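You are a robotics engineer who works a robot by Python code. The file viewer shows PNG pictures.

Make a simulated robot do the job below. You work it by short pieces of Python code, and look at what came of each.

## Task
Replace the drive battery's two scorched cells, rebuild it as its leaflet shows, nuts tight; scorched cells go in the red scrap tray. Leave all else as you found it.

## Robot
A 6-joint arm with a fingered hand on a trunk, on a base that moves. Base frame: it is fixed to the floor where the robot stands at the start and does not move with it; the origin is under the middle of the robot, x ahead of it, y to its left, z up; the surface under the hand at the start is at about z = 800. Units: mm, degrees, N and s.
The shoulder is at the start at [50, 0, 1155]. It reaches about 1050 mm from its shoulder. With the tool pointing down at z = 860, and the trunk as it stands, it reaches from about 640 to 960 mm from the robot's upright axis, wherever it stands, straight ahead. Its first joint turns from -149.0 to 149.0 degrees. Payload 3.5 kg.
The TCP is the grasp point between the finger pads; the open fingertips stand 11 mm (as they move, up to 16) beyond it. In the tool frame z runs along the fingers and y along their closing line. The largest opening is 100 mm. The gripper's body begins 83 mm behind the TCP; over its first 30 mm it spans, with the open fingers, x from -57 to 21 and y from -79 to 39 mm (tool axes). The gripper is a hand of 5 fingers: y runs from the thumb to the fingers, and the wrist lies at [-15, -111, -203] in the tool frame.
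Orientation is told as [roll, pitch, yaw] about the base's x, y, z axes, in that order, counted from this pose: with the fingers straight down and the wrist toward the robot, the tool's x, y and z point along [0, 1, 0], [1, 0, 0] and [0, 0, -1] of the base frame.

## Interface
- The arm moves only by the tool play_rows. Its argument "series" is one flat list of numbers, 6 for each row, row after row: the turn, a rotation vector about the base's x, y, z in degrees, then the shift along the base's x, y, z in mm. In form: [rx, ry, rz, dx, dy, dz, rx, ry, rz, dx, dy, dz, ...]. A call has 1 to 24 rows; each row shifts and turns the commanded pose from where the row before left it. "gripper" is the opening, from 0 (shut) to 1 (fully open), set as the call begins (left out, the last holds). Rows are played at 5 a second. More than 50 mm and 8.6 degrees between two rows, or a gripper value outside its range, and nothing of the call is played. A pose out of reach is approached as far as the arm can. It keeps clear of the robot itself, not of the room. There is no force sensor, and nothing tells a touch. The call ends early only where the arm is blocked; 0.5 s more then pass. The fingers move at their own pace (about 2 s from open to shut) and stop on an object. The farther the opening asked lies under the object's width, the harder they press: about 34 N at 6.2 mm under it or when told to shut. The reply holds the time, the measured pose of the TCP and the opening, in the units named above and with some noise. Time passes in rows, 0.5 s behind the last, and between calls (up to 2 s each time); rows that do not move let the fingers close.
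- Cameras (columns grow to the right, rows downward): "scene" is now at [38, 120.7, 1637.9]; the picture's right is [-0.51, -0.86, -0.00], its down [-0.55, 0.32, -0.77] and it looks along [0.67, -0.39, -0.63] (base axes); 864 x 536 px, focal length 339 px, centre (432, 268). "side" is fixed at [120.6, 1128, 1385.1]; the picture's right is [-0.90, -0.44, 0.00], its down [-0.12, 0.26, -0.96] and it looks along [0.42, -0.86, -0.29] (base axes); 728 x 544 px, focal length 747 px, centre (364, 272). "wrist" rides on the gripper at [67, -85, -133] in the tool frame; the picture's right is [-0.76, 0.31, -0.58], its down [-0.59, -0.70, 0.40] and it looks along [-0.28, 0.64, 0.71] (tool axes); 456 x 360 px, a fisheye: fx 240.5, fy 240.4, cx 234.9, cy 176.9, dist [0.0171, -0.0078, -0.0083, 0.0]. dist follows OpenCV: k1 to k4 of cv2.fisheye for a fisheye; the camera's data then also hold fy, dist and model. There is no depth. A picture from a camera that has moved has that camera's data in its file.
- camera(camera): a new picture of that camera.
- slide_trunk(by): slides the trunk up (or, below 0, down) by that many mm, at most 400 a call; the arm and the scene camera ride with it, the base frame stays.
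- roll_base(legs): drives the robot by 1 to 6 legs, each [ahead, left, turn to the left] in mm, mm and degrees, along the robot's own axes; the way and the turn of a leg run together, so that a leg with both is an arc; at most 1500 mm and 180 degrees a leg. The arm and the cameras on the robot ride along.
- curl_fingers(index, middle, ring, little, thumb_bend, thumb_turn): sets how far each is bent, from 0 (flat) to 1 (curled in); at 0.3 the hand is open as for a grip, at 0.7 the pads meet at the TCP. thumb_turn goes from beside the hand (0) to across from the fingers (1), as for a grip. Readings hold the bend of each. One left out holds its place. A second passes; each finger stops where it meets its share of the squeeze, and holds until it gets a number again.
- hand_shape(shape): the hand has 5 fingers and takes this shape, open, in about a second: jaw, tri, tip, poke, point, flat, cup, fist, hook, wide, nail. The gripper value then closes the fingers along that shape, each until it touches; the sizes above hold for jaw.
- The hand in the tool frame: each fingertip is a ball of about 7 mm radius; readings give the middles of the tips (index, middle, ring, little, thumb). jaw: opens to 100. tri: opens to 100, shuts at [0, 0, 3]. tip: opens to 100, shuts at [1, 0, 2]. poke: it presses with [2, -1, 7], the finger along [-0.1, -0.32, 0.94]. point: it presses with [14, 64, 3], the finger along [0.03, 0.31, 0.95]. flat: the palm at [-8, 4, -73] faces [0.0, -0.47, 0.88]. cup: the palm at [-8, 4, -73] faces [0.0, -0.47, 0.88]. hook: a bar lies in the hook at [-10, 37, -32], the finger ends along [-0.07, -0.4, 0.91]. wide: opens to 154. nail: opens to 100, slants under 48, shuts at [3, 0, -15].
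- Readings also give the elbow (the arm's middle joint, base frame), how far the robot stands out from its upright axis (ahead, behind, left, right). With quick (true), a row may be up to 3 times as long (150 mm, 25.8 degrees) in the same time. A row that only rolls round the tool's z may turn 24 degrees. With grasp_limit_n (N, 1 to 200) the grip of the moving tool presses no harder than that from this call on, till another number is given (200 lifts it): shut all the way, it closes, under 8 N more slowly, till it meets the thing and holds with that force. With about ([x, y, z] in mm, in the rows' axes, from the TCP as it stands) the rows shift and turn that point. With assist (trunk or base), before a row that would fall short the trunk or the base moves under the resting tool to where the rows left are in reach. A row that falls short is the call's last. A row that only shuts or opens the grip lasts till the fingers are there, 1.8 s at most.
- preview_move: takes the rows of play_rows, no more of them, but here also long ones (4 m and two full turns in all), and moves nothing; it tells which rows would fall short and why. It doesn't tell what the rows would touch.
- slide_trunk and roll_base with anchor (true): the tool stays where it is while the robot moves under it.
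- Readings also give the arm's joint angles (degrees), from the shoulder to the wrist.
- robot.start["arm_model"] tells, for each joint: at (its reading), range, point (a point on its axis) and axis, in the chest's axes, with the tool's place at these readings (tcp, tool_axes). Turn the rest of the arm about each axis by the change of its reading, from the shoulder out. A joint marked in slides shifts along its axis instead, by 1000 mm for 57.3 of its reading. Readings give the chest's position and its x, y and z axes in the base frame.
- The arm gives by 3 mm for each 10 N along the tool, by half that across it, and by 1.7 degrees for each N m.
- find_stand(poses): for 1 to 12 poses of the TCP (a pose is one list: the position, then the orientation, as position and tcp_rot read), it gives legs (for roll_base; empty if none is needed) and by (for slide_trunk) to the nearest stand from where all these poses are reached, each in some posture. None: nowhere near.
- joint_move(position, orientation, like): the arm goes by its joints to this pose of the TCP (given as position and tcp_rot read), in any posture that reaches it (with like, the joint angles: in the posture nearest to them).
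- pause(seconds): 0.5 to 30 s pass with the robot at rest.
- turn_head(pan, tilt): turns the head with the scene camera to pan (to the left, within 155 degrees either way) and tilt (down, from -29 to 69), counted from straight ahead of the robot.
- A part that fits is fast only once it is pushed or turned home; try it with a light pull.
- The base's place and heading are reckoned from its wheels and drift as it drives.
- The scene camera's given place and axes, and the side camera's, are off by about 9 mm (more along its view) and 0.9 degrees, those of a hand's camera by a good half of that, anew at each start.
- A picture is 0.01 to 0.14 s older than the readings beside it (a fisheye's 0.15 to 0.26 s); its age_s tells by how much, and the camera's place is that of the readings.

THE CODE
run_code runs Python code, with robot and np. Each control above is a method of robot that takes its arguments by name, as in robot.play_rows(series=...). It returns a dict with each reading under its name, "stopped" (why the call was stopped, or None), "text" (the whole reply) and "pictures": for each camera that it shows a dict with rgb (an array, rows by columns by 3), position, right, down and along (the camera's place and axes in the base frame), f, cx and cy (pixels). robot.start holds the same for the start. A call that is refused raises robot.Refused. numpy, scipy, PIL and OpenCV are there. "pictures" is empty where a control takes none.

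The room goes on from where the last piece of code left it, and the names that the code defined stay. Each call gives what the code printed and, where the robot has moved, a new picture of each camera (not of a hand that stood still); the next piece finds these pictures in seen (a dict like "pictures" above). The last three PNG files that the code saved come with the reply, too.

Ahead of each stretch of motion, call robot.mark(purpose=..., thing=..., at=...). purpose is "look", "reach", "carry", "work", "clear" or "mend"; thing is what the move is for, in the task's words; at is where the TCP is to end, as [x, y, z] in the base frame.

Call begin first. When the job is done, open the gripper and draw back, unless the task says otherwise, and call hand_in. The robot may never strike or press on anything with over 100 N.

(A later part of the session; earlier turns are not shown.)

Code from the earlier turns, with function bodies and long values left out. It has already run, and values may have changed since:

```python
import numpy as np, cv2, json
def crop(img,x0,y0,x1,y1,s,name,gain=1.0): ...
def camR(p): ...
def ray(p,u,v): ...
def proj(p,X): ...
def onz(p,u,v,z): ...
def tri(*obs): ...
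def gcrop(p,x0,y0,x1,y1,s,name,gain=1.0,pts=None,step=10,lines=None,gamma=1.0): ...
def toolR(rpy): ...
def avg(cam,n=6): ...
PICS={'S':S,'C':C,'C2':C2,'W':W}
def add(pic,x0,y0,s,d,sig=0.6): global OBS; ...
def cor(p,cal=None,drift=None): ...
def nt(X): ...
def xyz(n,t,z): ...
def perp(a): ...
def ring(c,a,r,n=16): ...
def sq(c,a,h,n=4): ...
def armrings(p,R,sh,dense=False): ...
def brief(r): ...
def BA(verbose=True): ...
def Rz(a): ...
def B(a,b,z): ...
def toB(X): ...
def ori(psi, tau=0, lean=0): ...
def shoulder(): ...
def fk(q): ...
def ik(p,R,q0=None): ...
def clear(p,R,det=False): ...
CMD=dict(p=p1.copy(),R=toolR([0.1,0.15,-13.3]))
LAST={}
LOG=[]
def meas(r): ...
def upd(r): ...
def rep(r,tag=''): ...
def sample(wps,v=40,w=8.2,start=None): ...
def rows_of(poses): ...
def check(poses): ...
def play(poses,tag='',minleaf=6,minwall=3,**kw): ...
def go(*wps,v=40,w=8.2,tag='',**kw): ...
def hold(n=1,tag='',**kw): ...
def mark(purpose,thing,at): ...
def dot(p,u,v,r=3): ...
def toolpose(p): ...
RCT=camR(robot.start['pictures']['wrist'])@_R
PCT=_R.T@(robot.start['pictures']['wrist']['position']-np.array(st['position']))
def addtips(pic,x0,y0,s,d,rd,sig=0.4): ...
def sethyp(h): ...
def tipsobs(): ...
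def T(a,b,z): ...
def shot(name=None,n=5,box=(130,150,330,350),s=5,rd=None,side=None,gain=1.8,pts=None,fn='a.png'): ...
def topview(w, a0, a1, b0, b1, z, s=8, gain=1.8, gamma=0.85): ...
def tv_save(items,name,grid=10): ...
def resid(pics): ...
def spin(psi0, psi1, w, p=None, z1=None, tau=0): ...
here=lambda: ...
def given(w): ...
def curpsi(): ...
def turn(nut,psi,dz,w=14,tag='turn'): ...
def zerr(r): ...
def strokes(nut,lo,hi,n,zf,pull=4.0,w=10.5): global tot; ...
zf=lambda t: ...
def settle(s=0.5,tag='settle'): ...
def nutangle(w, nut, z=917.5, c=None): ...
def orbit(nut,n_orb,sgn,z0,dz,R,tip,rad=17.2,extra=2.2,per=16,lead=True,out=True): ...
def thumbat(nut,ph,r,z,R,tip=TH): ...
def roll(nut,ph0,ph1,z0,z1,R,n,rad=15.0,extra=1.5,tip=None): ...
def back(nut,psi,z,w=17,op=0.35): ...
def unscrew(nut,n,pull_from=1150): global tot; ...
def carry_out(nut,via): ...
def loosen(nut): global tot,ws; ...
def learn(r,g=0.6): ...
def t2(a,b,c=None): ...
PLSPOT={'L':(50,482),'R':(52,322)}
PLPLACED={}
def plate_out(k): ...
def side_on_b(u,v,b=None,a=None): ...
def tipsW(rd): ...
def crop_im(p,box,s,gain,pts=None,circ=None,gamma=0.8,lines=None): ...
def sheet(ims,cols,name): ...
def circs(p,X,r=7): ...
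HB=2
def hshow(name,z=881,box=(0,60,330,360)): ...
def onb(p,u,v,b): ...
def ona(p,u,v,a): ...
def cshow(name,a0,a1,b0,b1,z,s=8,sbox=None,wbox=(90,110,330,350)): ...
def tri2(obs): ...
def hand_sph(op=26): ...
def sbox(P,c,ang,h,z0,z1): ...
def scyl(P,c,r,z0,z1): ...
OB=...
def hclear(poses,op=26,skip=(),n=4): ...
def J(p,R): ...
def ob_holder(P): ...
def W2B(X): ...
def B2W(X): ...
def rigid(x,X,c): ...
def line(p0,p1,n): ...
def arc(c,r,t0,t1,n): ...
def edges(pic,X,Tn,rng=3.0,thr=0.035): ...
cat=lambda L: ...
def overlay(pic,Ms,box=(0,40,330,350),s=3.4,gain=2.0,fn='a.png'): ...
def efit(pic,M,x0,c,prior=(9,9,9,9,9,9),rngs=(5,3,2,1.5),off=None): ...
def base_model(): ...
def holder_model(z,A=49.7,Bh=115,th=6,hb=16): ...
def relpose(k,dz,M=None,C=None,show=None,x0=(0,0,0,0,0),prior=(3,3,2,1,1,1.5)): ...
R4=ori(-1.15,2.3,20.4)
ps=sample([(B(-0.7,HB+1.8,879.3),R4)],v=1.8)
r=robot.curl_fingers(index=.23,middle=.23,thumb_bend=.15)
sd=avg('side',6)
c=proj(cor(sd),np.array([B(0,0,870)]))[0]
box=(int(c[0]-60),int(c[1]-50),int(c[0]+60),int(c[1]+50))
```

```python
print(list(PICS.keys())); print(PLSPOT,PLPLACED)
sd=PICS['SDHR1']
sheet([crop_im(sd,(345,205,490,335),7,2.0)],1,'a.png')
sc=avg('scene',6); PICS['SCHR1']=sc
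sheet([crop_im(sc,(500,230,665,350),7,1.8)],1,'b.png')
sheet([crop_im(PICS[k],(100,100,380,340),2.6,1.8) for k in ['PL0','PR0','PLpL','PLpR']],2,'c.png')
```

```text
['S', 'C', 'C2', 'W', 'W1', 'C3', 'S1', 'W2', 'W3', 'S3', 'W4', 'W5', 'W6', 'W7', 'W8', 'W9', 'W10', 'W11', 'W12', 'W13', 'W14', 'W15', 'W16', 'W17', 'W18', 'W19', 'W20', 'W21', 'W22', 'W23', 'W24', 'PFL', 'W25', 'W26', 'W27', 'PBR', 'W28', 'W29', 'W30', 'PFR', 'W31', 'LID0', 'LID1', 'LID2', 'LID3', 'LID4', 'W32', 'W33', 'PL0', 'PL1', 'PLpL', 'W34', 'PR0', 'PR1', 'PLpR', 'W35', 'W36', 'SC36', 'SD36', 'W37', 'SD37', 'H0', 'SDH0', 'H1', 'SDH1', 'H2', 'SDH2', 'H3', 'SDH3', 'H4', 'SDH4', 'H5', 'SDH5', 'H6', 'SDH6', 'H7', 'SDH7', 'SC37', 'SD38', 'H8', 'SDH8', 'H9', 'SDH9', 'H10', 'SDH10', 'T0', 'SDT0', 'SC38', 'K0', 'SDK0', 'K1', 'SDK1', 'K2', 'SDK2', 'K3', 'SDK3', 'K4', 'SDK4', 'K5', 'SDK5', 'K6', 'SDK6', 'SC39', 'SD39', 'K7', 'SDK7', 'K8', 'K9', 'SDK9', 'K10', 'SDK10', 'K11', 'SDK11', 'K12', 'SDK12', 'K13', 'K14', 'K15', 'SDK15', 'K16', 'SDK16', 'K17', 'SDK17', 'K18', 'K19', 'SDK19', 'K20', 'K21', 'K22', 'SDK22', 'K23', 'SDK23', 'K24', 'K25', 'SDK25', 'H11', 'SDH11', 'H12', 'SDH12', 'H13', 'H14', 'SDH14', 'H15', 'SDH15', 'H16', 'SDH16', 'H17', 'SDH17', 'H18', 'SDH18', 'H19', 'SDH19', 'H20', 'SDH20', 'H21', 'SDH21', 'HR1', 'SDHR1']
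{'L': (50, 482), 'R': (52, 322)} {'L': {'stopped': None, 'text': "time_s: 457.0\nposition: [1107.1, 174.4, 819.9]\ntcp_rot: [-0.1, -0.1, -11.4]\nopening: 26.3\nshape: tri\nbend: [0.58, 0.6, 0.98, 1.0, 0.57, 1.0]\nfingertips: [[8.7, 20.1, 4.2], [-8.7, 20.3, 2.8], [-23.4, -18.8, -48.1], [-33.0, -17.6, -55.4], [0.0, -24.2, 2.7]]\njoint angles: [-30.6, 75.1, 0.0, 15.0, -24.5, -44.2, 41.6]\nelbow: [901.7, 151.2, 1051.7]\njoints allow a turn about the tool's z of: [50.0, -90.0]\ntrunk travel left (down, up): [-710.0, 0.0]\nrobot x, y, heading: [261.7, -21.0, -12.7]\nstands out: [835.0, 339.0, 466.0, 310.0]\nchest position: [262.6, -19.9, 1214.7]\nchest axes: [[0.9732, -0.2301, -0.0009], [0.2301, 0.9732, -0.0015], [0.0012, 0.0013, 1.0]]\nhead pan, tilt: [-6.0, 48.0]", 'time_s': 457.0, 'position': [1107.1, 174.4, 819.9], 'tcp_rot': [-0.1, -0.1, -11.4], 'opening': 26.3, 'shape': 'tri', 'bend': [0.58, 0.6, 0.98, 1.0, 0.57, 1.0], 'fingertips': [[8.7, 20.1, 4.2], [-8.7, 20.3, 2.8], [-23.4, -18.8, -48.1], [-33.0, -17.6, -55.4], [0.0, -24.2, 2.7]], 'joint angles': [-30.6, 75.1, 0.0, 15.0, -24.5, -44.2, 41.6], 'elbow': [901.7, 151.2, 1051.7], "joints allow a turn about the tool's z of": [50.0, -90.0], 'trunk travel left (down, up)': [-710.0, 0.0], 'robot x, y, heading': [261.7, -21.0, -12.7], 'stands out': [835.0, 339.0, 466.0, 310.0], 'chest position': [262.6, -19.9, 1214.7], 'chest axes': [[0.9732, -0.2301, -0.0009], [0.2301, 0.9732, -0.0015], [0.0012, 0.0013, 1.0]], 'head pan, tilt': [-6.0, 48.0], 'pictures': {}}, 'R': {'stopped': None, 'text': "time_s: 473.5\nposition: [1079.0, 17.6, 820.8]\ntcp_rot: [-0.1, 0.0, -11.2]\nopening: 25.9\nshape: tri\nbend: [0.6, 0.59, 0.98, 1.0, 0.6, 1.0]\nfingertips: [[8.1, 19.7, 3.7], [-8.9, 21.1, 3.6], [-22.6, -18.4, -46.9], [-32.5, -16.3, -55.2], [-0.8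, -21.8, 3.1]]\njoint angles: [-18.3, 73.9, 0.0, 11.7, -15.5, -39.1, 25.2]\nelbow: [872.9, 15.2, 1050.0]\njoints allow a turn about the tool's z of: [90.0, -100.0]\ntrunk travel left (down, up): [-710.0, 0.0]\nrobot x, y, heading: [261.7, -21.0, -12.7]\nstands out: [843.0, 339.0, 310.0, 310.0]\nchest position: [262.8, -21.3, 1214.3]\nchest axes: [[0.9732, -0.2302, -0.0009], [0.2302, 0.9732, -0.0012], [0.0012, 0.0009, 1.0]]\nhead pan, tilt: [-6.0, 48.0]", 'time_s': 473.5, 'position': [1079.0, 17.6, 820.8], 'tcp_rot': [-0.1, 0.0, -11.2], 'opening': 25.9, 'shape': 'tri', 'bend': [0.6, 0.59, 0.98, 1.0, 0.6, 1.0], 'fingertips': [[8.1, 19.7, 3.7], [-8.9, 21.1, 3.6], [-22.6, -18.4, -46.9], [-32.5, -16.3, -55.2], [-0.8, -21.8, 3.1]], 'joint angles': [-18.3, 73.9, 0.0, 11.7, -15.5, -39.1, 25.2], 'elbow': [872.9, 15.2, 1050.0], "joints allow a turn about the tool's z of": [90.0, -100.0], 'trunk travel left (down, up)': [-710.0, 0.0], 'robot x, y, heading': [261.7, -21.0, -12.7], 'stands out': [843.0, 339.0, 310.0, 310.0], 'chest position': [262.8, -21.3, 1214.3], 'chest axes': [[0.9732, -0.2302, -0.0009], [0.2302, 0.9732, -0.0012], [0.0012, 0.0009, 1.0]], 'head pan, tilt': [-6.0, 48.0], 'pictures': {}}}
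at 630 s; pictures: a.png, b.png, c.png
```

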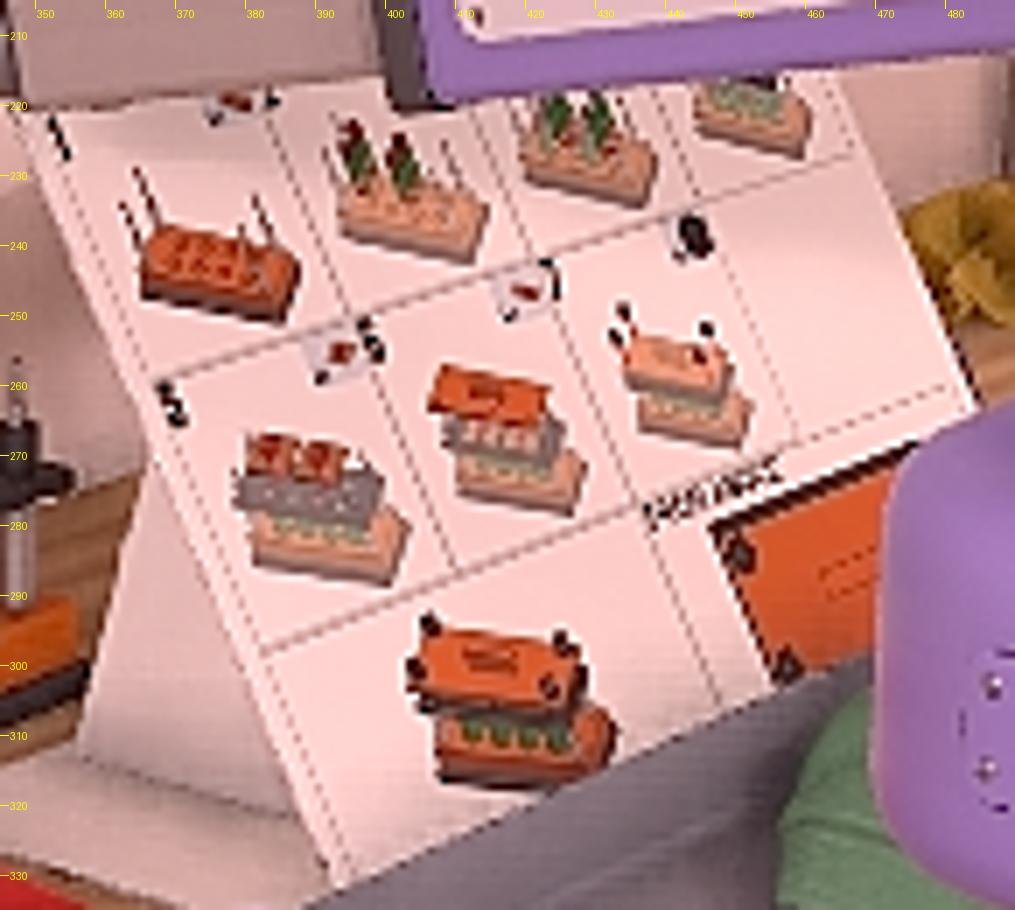

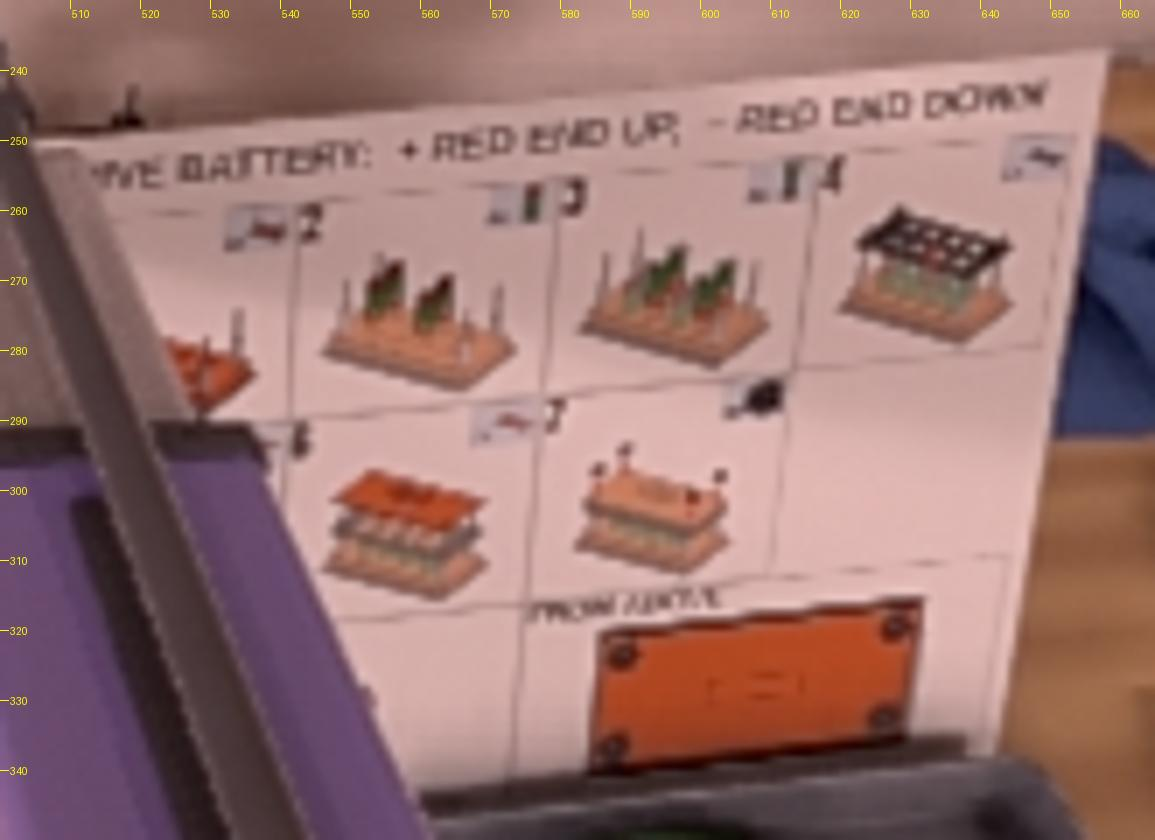

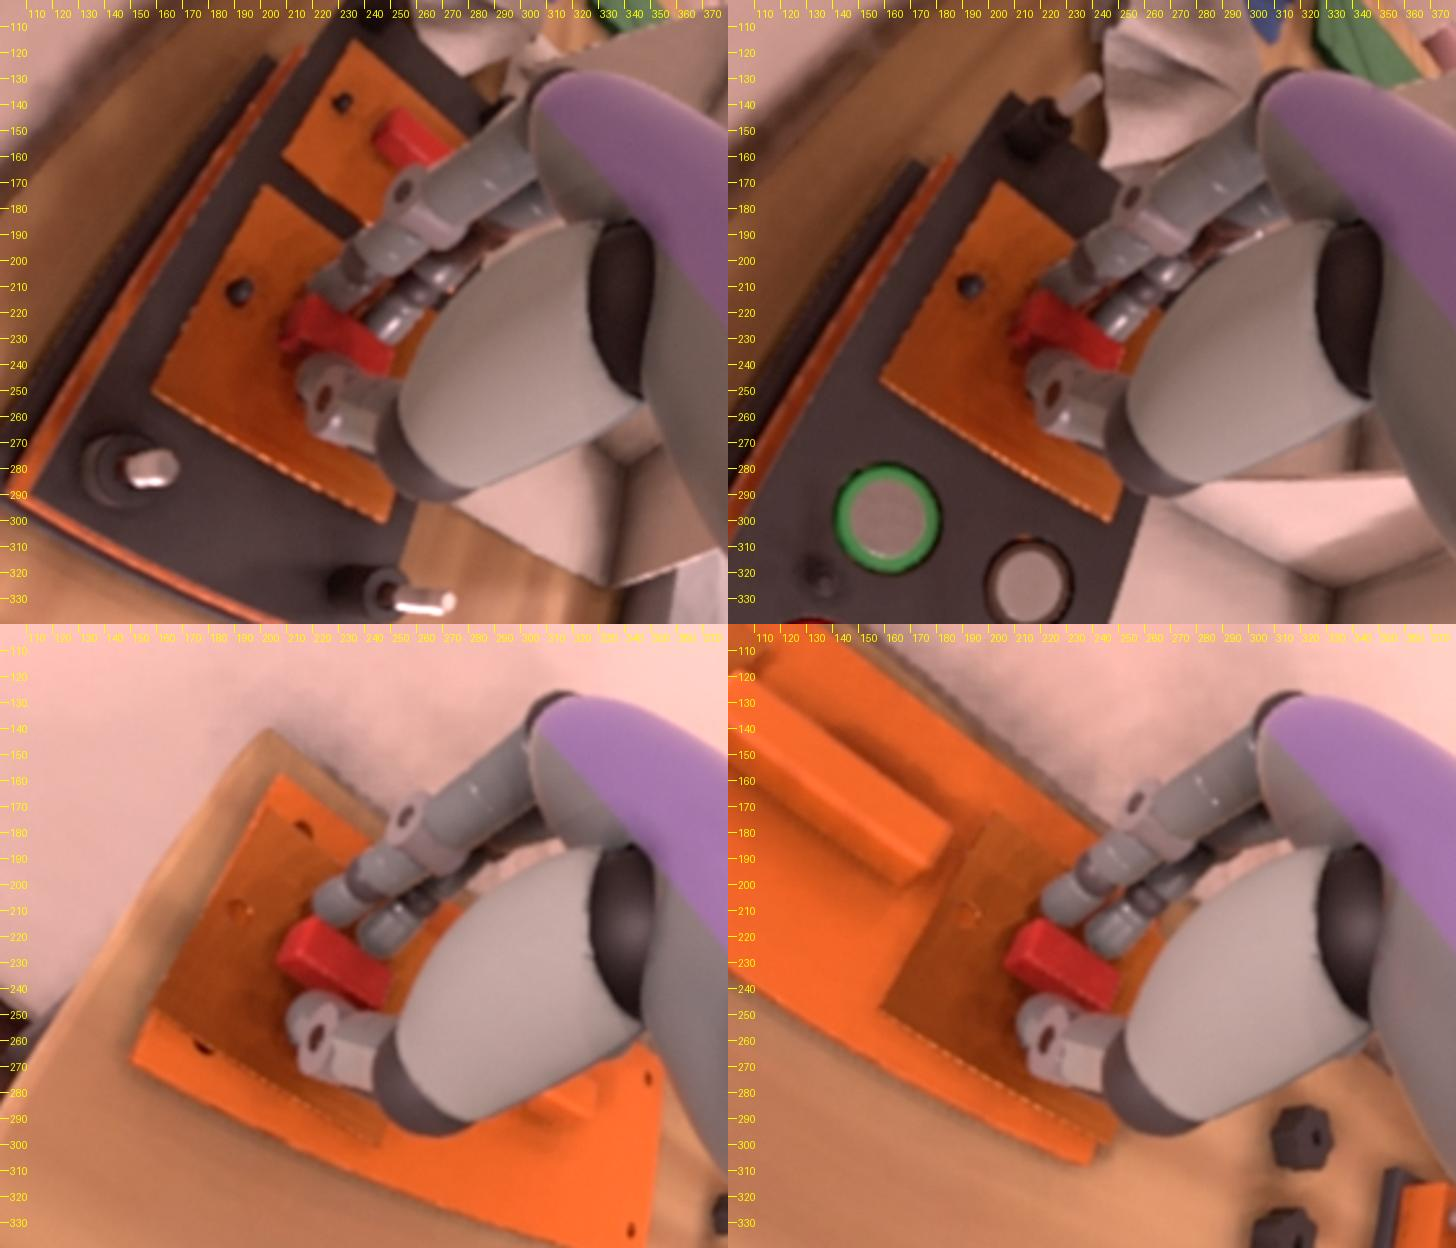

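```python
OB.pop('holder',None); OB.pop('cellB',None); print(list(OB))
R4=CMD['R'].copy()
wp1=[(B(-1.5,3.8,905),R4,18),(B(0,20,940),ori(-1,1,18),30)]
ps1=sample(wp1); print(len(ps1),check(ps1))
a,b=51.7,323.4
wp2=[(B(15,110,950),ori(0,0,12)),(B(a-3,b-50,915),ori(0,0,2)),(B(a,b,875),ori(0)),(B(a,b,850),ori(0),22)]
ps2=sample(wp2,start=ps1[-1]); print(len(ps2),check(ps2),hclear(ps2,36))
for k in 'LR': print(k,toB(np.array(PLPLACED[k]['position'])), toB(np.array(PICS['P'+k+'0']['rd']['position'])), PICS['P'+k+'0']['rd']['tcp_rot'], PICS['P'+k+'0']['rd']['fingertips'])
for l in LOG:
    if abs(toB(l[1])[2]-894.8)<1.5 and abs(abs(toB(l[1])[1])-42)<3: print(l[0],toB(l[1]).round(1),toB(np.array(l[3])).round(1),l[4],l[5])
```

```text
['table', 'tray', 'block', 'lid', 'nuts', 'base', 'grey', 'scrap', 'studBL', 'studFL', 'studBR', 'studFR', 'cF1', 'cF2', 'cF3', 'cF4', 'cB1', 'cB2', 'cB3', 'cB4']
4 {'n': 4, 'leaf': 12, 'wall': 71, 'table': 110, 'ext': (6.4, 7.2), 'q4': 21, 'q5': (-46, -42), 'q6': 2}
11 {'n': 11, 'leaf': 40, 'wall': 31, 'table': 72, 'ext': (6.5, 11.3), 'q4': 16, 'q5': (-47, -41), 'q6': 24} [(18.1, 'lid', 0), (23.5, 'studBL', 0), (33.6, 'studFL', 21), (39.0, 'table', 0)]
L [ 49.05 482.65 819.9 ] [ -0.87  41.84 894.9 ] [0.0, 0.1, -100.9] [[9.8, 11.2, 2.0], [-9.0, 10.9, 2.8], [-22.7, -18.3, -47.1], [-30.9, -16.9, -56.3], [0.4, -13.1, 2.0]]
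R [ 51.72 323.37 820.8 ] [  0.58 -42.26 894.2 ] [-0.2, -0.3, -100.9] [[8.0, 11.8, 2.7], [-8.3, 11.4, 4.5], [-22.9, -19.1, -47.1], [-31.8, -17.9, -58.3], [-0.1, -12.3, 2.4]]
 [ -0.8  41.8 894.8] [ -0.9  41.5 895.4] [0.0, 0.1, -100.9] 12.5
 [  0.  -42.2 894.8] [  0.7 -41.8 894.3] [-0.2, -0.3, -100.9] 28.2
 [  0.  -42.2 894.8] [  0.6 -42.3 894.2] [-0.2, -0.3, -100.9] 10.9
at 630 s; pictures: none, as the robot has not moved
```

```python
r=play(ps1,minleaf=5)
a,b=51.7,323.4
mark('reach','copper plate',B(a,b,820.5))
wp2=[(B(15,110,950),ori(0,0,12)),(B(a-3,b-50,915),ori(0,0,2)),(T(a,b,875),ori(0)),(T(a,b,842),ori(0),22)]
ps2=sample(wp2); r=play(ps2,gripper=0.28); print(r['shape'],r['fingertips'])
r=settle(); learn(r)
w=shot('PRa',box=(100,100,340,340),s=4,gain=2.0)
```

```text
t 631.6 B [ -1.8  19.6 939.5] err [-1.8 -0.4 -0.5] rot [-0.1 -0.2 -0.2] open 113.3 chest 1214.2 
 t 634.4 B [ 51.3 323.3 840.9] err [-0.4 -0.1 -1.1] rot [-0.3 -0.4  0. ] open 29.7 chest 1215.5 
tri [[9.9, 22.0, 2.6], [-8.3, 21.2, 3.7], [-23.3, -15.4, -40.8], [-33.0, -15.9, -49.1], [0.2, -20.8, 2.1]]
settle t 634.9 B [ 51.4 323.1 841.1] err [-0.3 -0.3 -0.9] rot [-0.3 -0.4  0. ] open 29.7 chest 1215.5 
at 635 s; pictures: scene, wrist, side, a.png
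```

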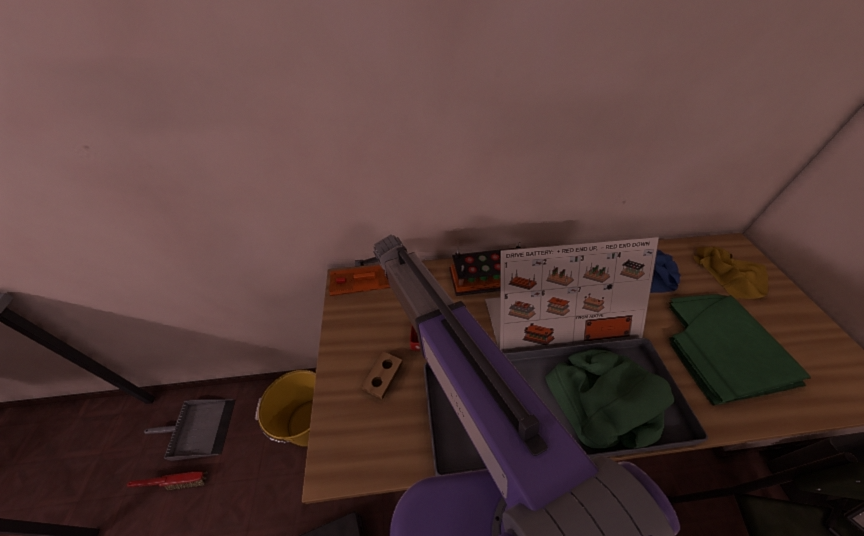

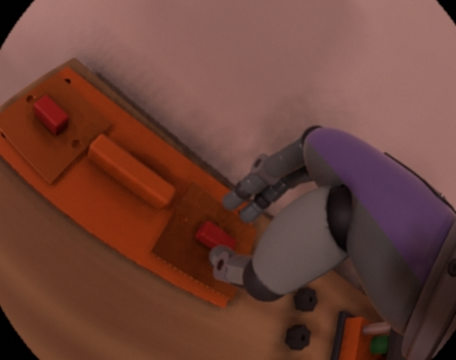

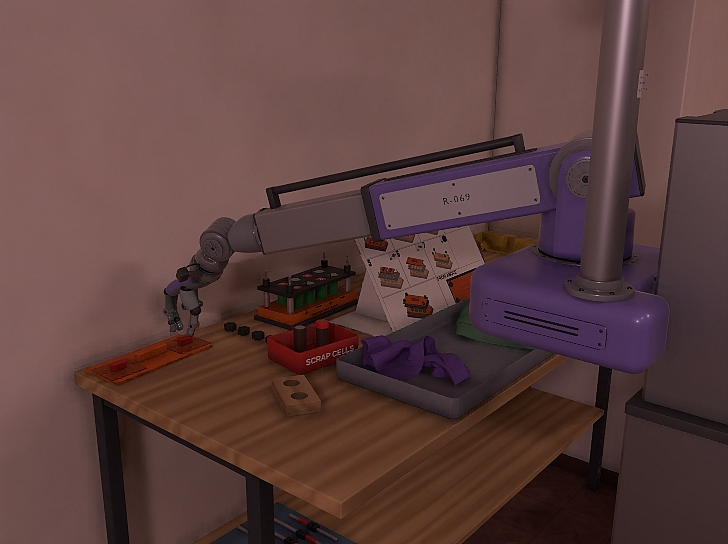

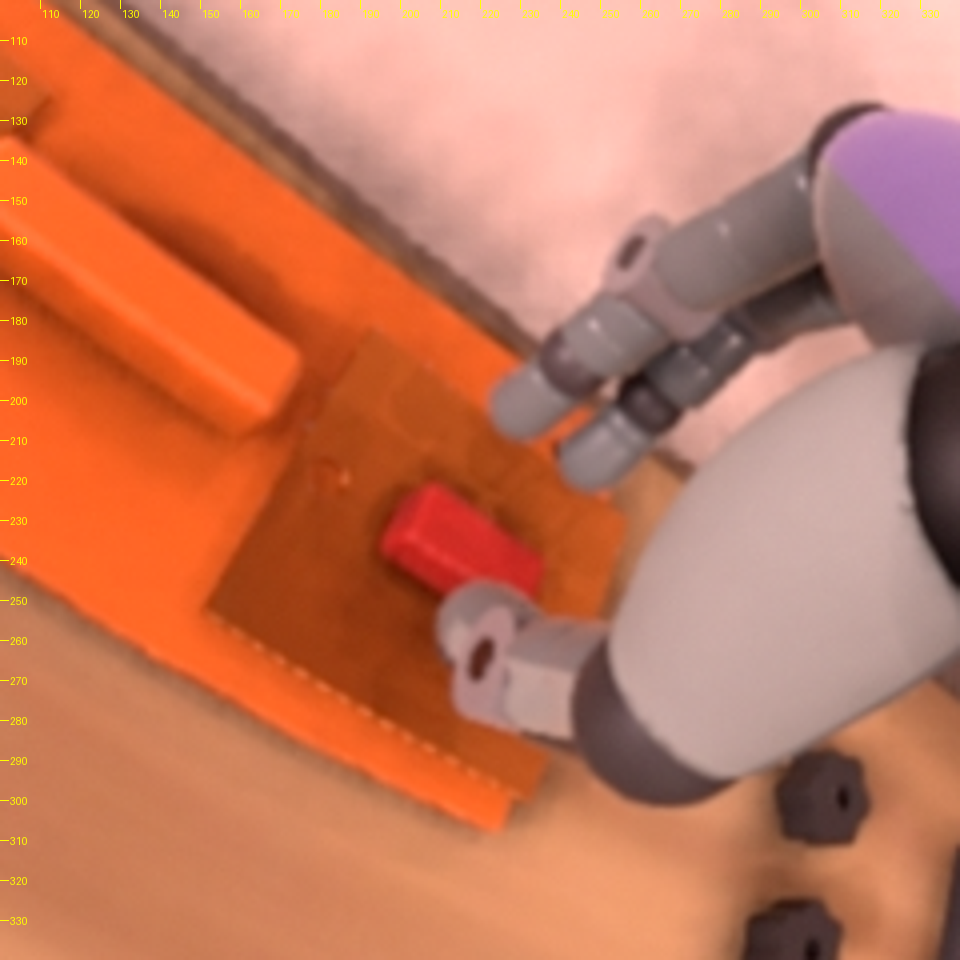

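```python
def plate_model(c,psi,A=38.5,Bh=37,hh=12.5):
    # tool-like frame: x along the handle (toward the camera side), y toward the fingers
    L=[line((A,-34,0),(A,34,0),24),line((36,-Bh,-1.5),(-34,-Bh,-1.5),24),line((36,Bh,0),(18,Bh,0),8),
       line((15,-5,hh),(15,5,hh),5),line((15,-6,1),(15,6,1),4)]
    X,Tn=cat(L); M=Rz(psi)@np.array([[0,1,0],[1,0,0],[0,0,1.]]); return X@M.T+c,Tn@M.T
for k,z in [('PLpR',809.5),('PRa',809.5)]:
    c=np.array([51.7,323.4,z]); M=plate_model(c,0); M=(M[0][:56],M[1][:56])
    x,res=efit(PICS[k],M,[0]*6,c,prior=(4,4,.05,.05,.05,2),rngs=(4,3,2,1.5)); print(k,x.round(2),np.nanmedian(np.abs(res)))
    overlay(PICS[k],[(rigid(x,plate_model(c,0)[0],c),(0,255,255))],box=(130,150,290,320),s=5,fn='a.png' if k=='PRa' else 'b.png')
print(toB(meas(PICS['PLpR']['rd'])[0]))
```

```text
PLpR [ 1.44 -0.97  0.   -0.   -0.   -0.8 ] 0.06678488880019193
PRa [ 1.96 -2.54  0.   -0.   -0.   -0.89] 0.13674143203867395
[ 51.72 323.37 820.8 ]
at 635 s; pictures: b.png, a.png
```

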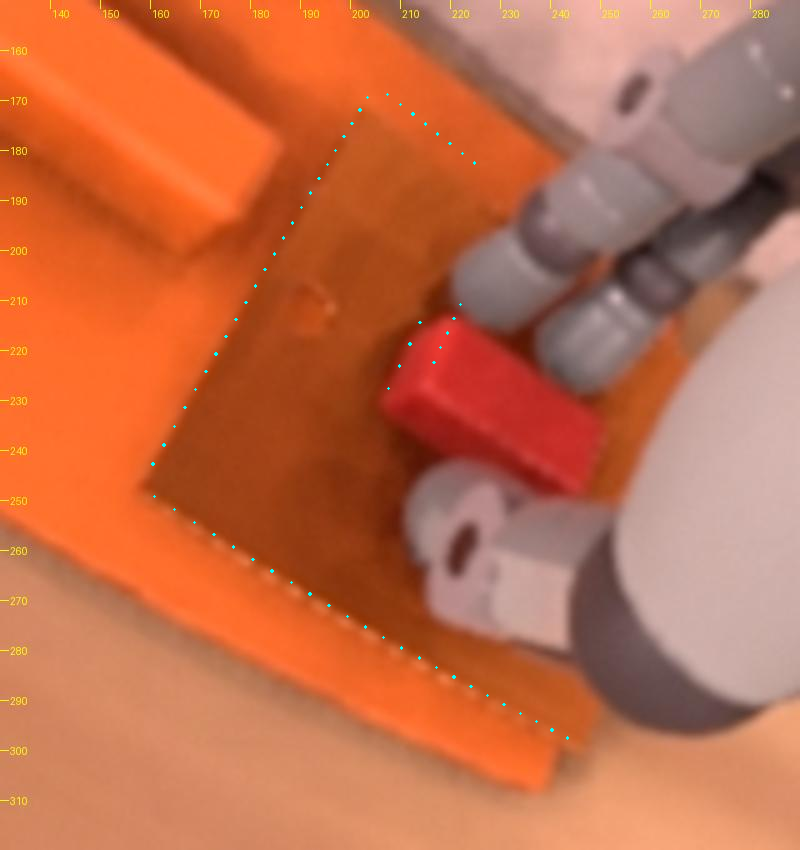

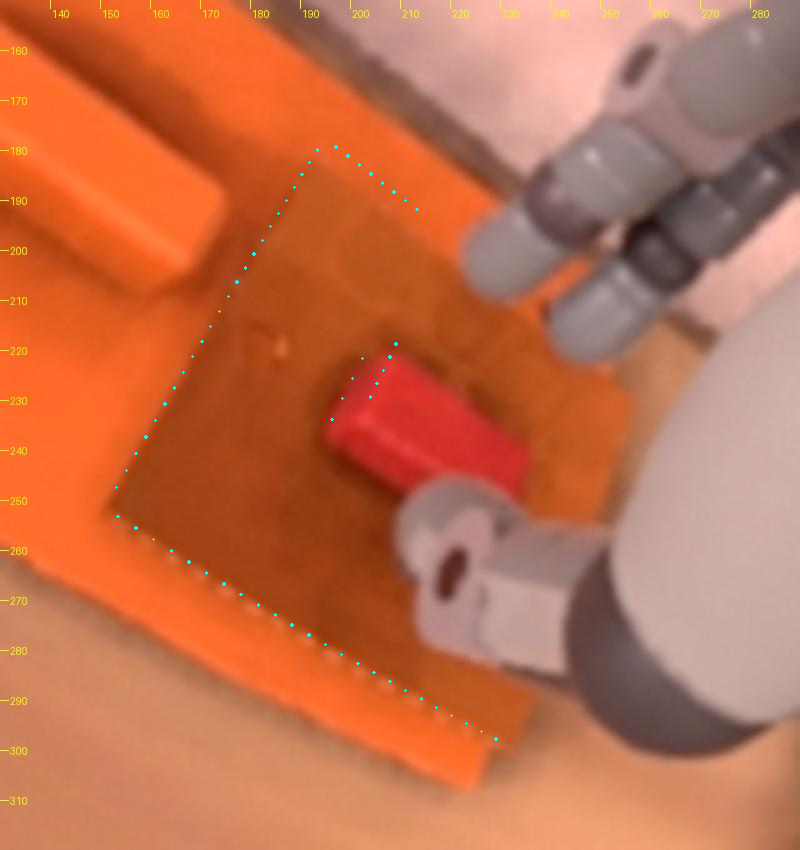

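```python
d=np.array(CMD['p'])-meas(LAST)[0]
r=go((B(52.0,322.8,826),ori(0),10),(B(52.0,322.8,821.0),ori(0),4))
r=hold(1,gripper=0.03,grasp_limit_n=10)
print(r['fingertips'])
w=shot('PRb',box=None)
def inhand(k,psi=0,show=None):
    # pose of the plate in the tool frame (picture treated as if the tool stood at the origin, psi=0)
    p=dict(PICS[k]); P0=B(0,0,900); R=ori(0); p['position']=P0+R@PCT; p['right'],p['down'],p['along']=RCT@R.T
    c=np.array([0,0,900-11.3]); M=plate_model(c,0,A=38.5,Bh=36); M=(M[0][:56],M[1][:56])
    x,res=efit(p,M,[0]*6,c,prior=(4,4,.05,.05,.05,2),rngs=(4,3,2,1.5)); print(k,x.round(2),np.nanmedian(np.abs(res)).round(2))
    return x,overlay(p,[(rigid(x,plate_model(c,0,A=38.5,Bh=36)[0],c),(0,255,255))],box=(130,150,290,320),s=4,fn=None)
sheet([inhand(k)[1] for k in ['PR0','PR1','PLpR','PRb']],2,'a.png')
```

```text
t 635.9 B [ 52.4 323.  821.2] err [0.4 0.2 0.2] rot [-0.3 -0.4  0. ] open 29.7 chest 1215.5 
 t 637.4 B [ 52.4 322.9 821.1] err [0.4 0.1 0.1] rot [-0.3 -0.4  0. ] open 15.8 chest 1215.5 
[[7.9, 11.7, 3.4], [-9.2, 11.7, 4.1], [-23.3, -15.4, -40.8], [-33.0, -15.9, -49.1], [-0.2, -15.8, 2.8]]
PR0 [-0.19 -0.81  0.    0.   -0.   -1.92] 0.16
PR1 [-0.57 -0.52 -0.    0.    0.   -1.34] 0.14
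PLpR [ 0.42 -0.94  0.   -0.   -0.   -0.76] 0.08
PRb [-0.04 -1.15  0.   -0.   -0.   -1.65] 0.11
at 637 s; pictures: scene, wrist, side, a.png
```

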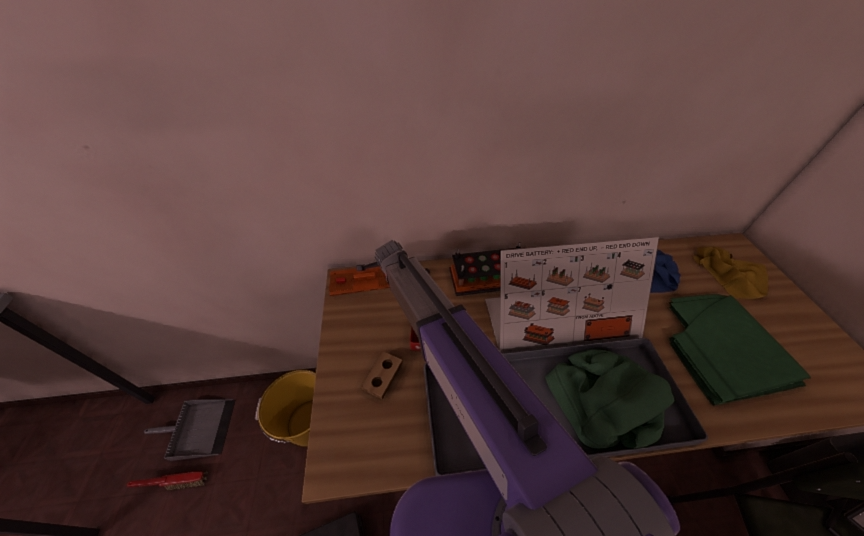

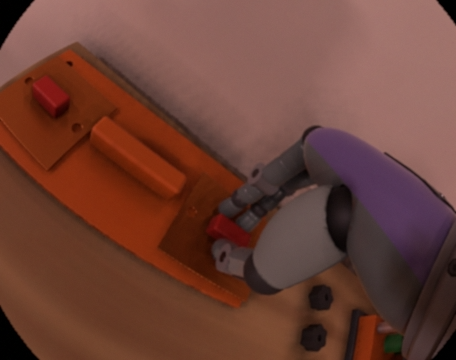

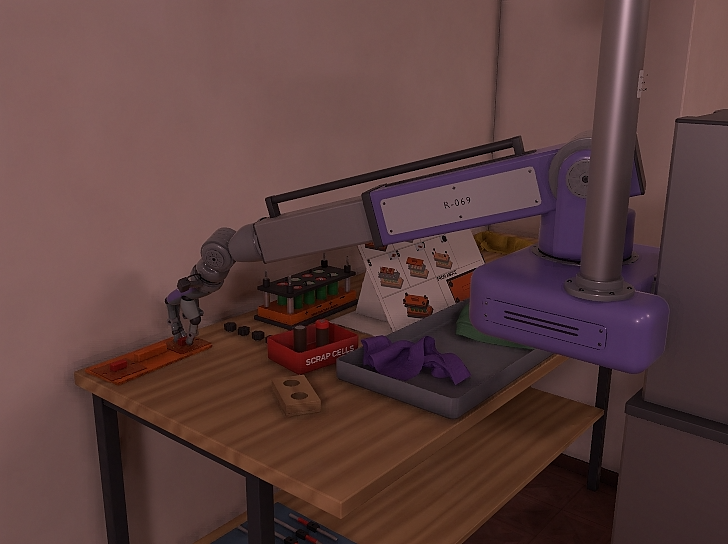

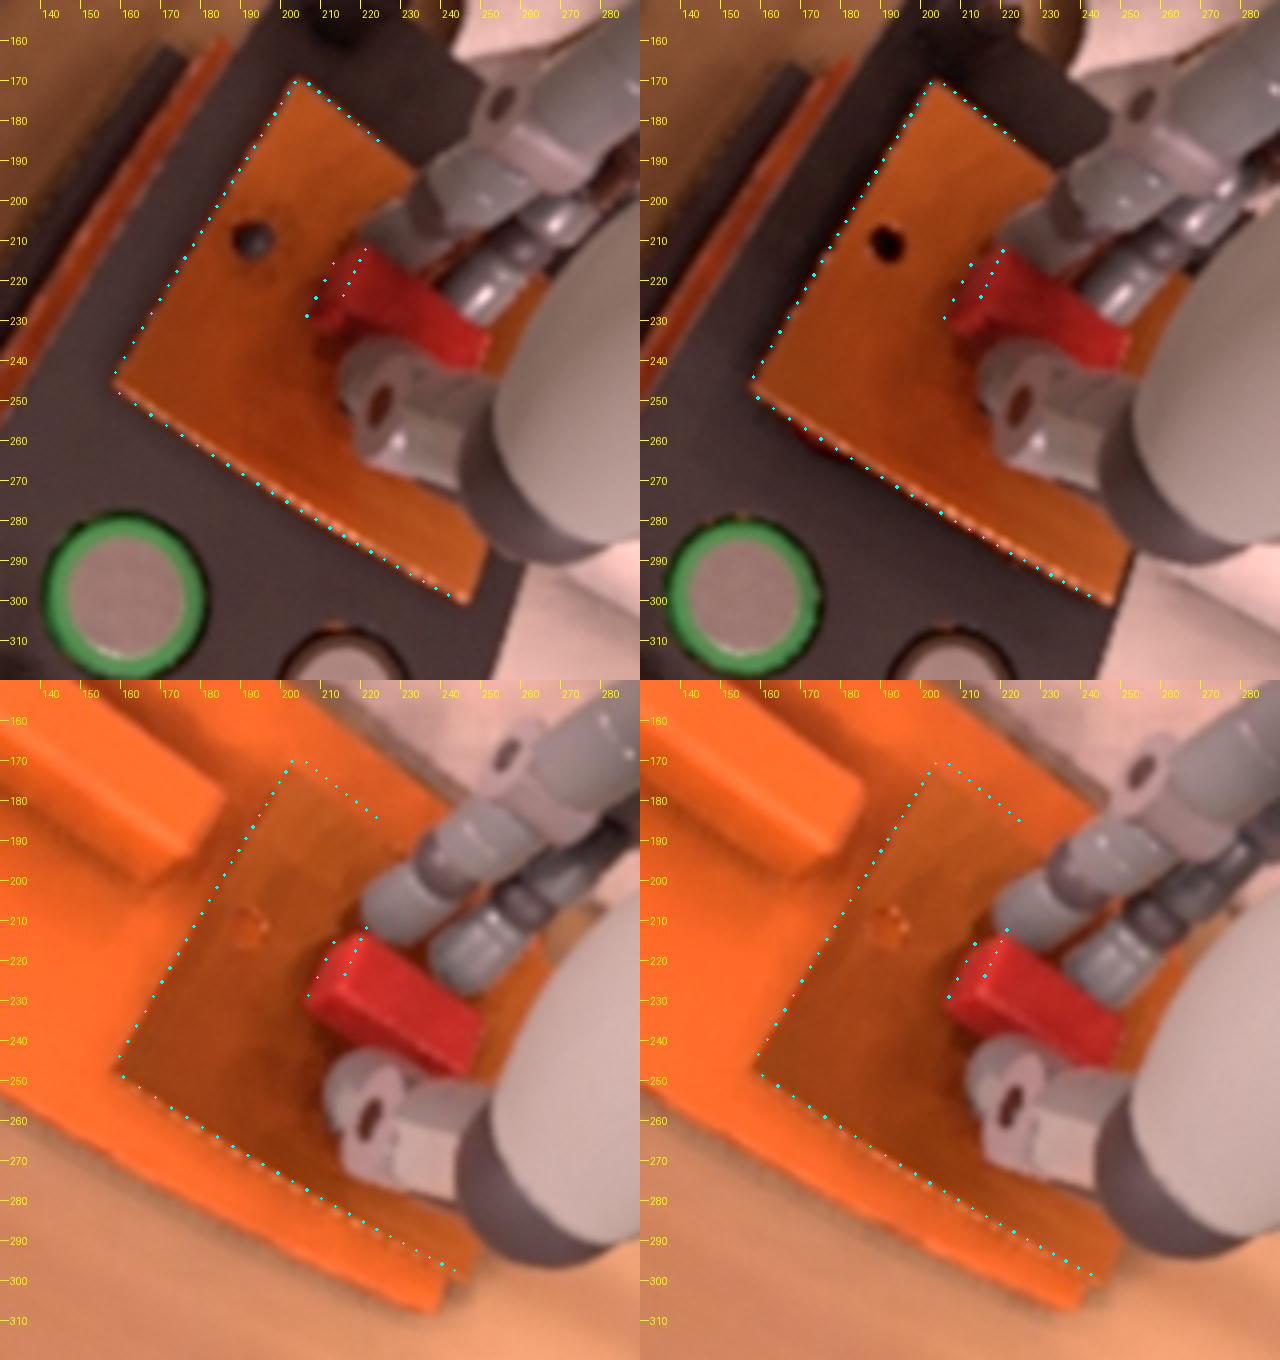

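```python
r=robot.camera(camera='wrist'); print(r['text'][:600])
w=shot('PRb2',box=(170,180,290,290),s=7,gain=2.0)
```

```text
taken
at 637 s; pictures: a.png
```

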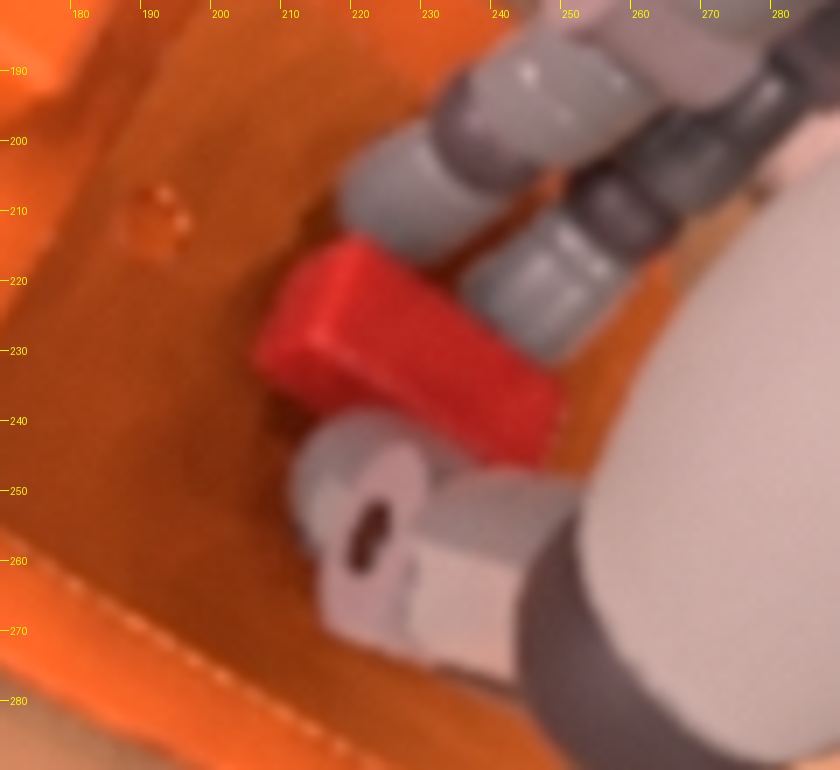

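```python
mark('carry','copper plate',B(0,-42.2,894.8))
p=CMD['p']; R=CMD['R']
r=play([(p+[0,0,dz],R) for dz in (0.6,1.2,1.2,1.2)],gripper=0.03,grasp_limit_n=10); print(r['fingertips'])
w=shot('PRb3',box=(170,180,290,290),s=7,gain=2.0)
x,im=inhand('PRb3')
```

```text
t 638.7 B [ 52.1 323.  821.5] err [ 0.1  0.2 -0.7] rot [-0.3 -0.4  0. ] open 13.2 chest 1215.5 
[[8.6, 10.3, 3.1], [-9.7, 10.1, 3.5], [-23.1, -19.6, -49.1], [-31.2, -17.2, -57.8], [0.6, -13.8, 1.5]]
PRb3 [-0.67 -1.42  0.   -0.   -0.   -0.83] 0.13
at 639 s; pictures: scene, wrist, side, a.png
```

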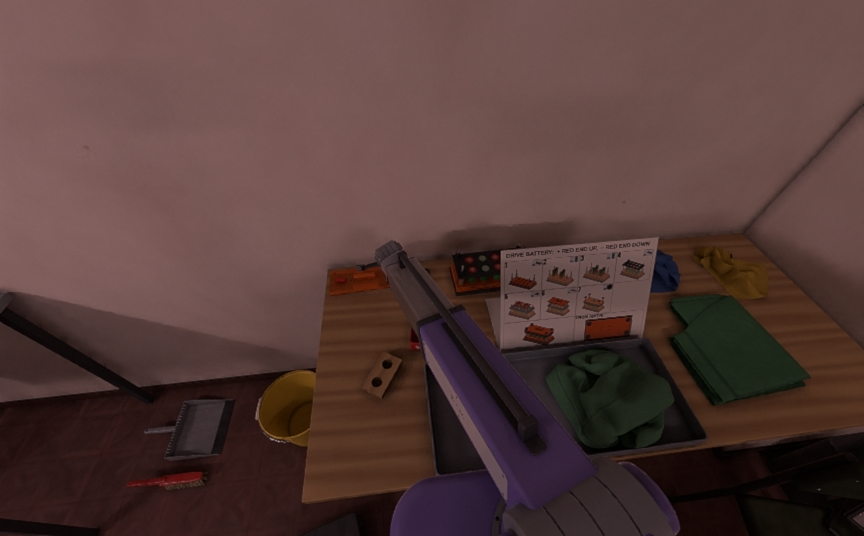

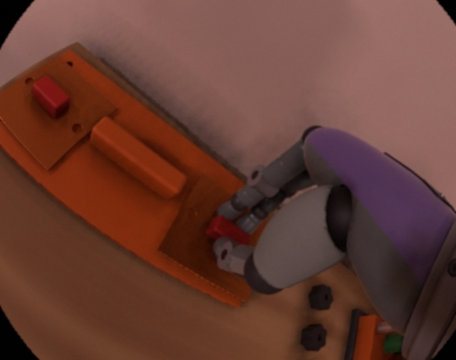

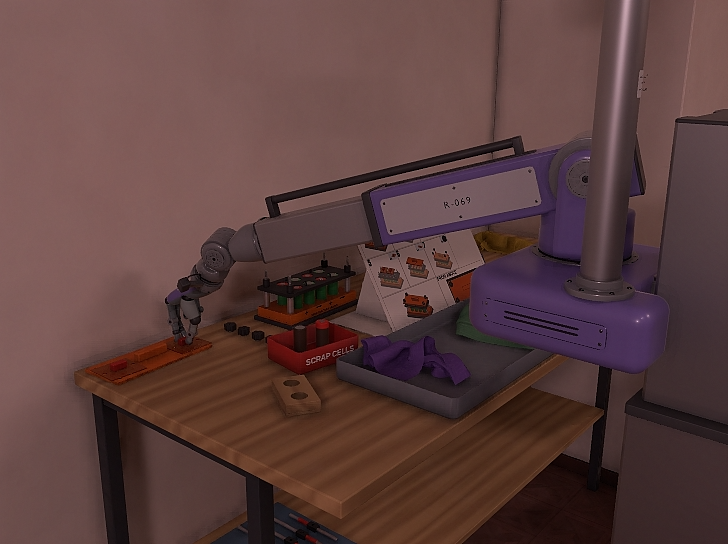

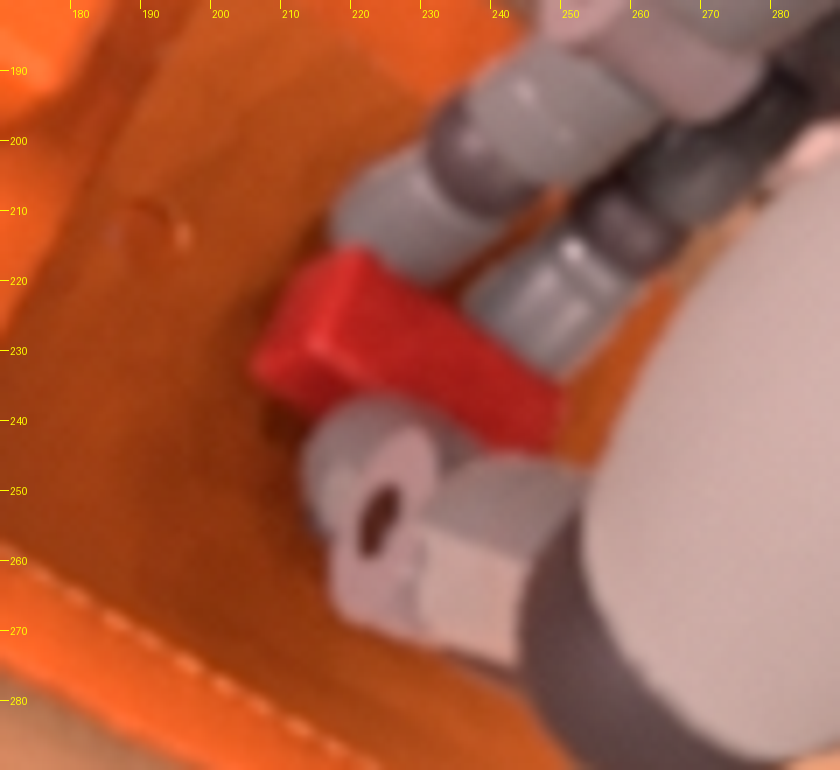

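```python
for k in ['PR0','PR1','PL0','PL1']: print(k,toB(meas(PICS[k]['rd'])[0]).round(1),PICS[k]['rd']['tcp_rot'])
p=toB(CMD['p'])
wp=[(B(p[0],p[1],845),ori(0),12),(B(p[0]-2,p[1]-4,885),ori(0),30),(T(40,270,935),ori(-15)),(T(3,40,955),ori(-83)),(T(0,-38,940),ori(-90),30),(T(0,-42.2,915),ori(-90),16),(T(0,-42.2,905),ori(-90),8)]
ps=sample(wp,w=11); print(check(ps))
r=play(ps+[ps[-1]],quick=True); print(r['fingertips']); learn(r)
w=shot('PRc',box=None); x,im=inhand('PRc')
sheet([crop_im(PICS[k],(110,120,290,340),4,2.0) for k in ['PR1','PRc']],2,'a.png')
```

```text
PR0 [  0.6 -42.3 894.2] [-0.2, -0.3, -100.9]
PR1 [ -0.9 -42.3 907.5] [-0.3, -0.3, -100.8]
PL0 [ -0.9  41.8 894.9] [0.0, 0.1, -100.9]
PL1 [ -0.5  40.8 906.8] [0.0, 0.1, -100.9]
{'n': 18, 'leaf': 23, 'wall': 30, 'table': 50, 'ext': (9.1, 11.9), 'q4': 38, 'q5': (-83, -39), 'q6': 92}
 t 642.7 B [ -1.6 -42.5 903.8] err [-1.6 -0.3 -1.2] rot [-0.3  0.2 -0.2] open 13.2 chest 1214.2 
[[8.6, 10.3, 3.1], [-9.7, 10.1, 3.5], [-22.5, -20.5, -54.4], [-30.5, -17.1, -61.9], [0.6, -13.8, 1.5]]
PRc [-2.78 -0.88 -0.   -0.    0.01 -0.28] 0.21
at 643 s; pictures: scene, wrist, side, a.png
```

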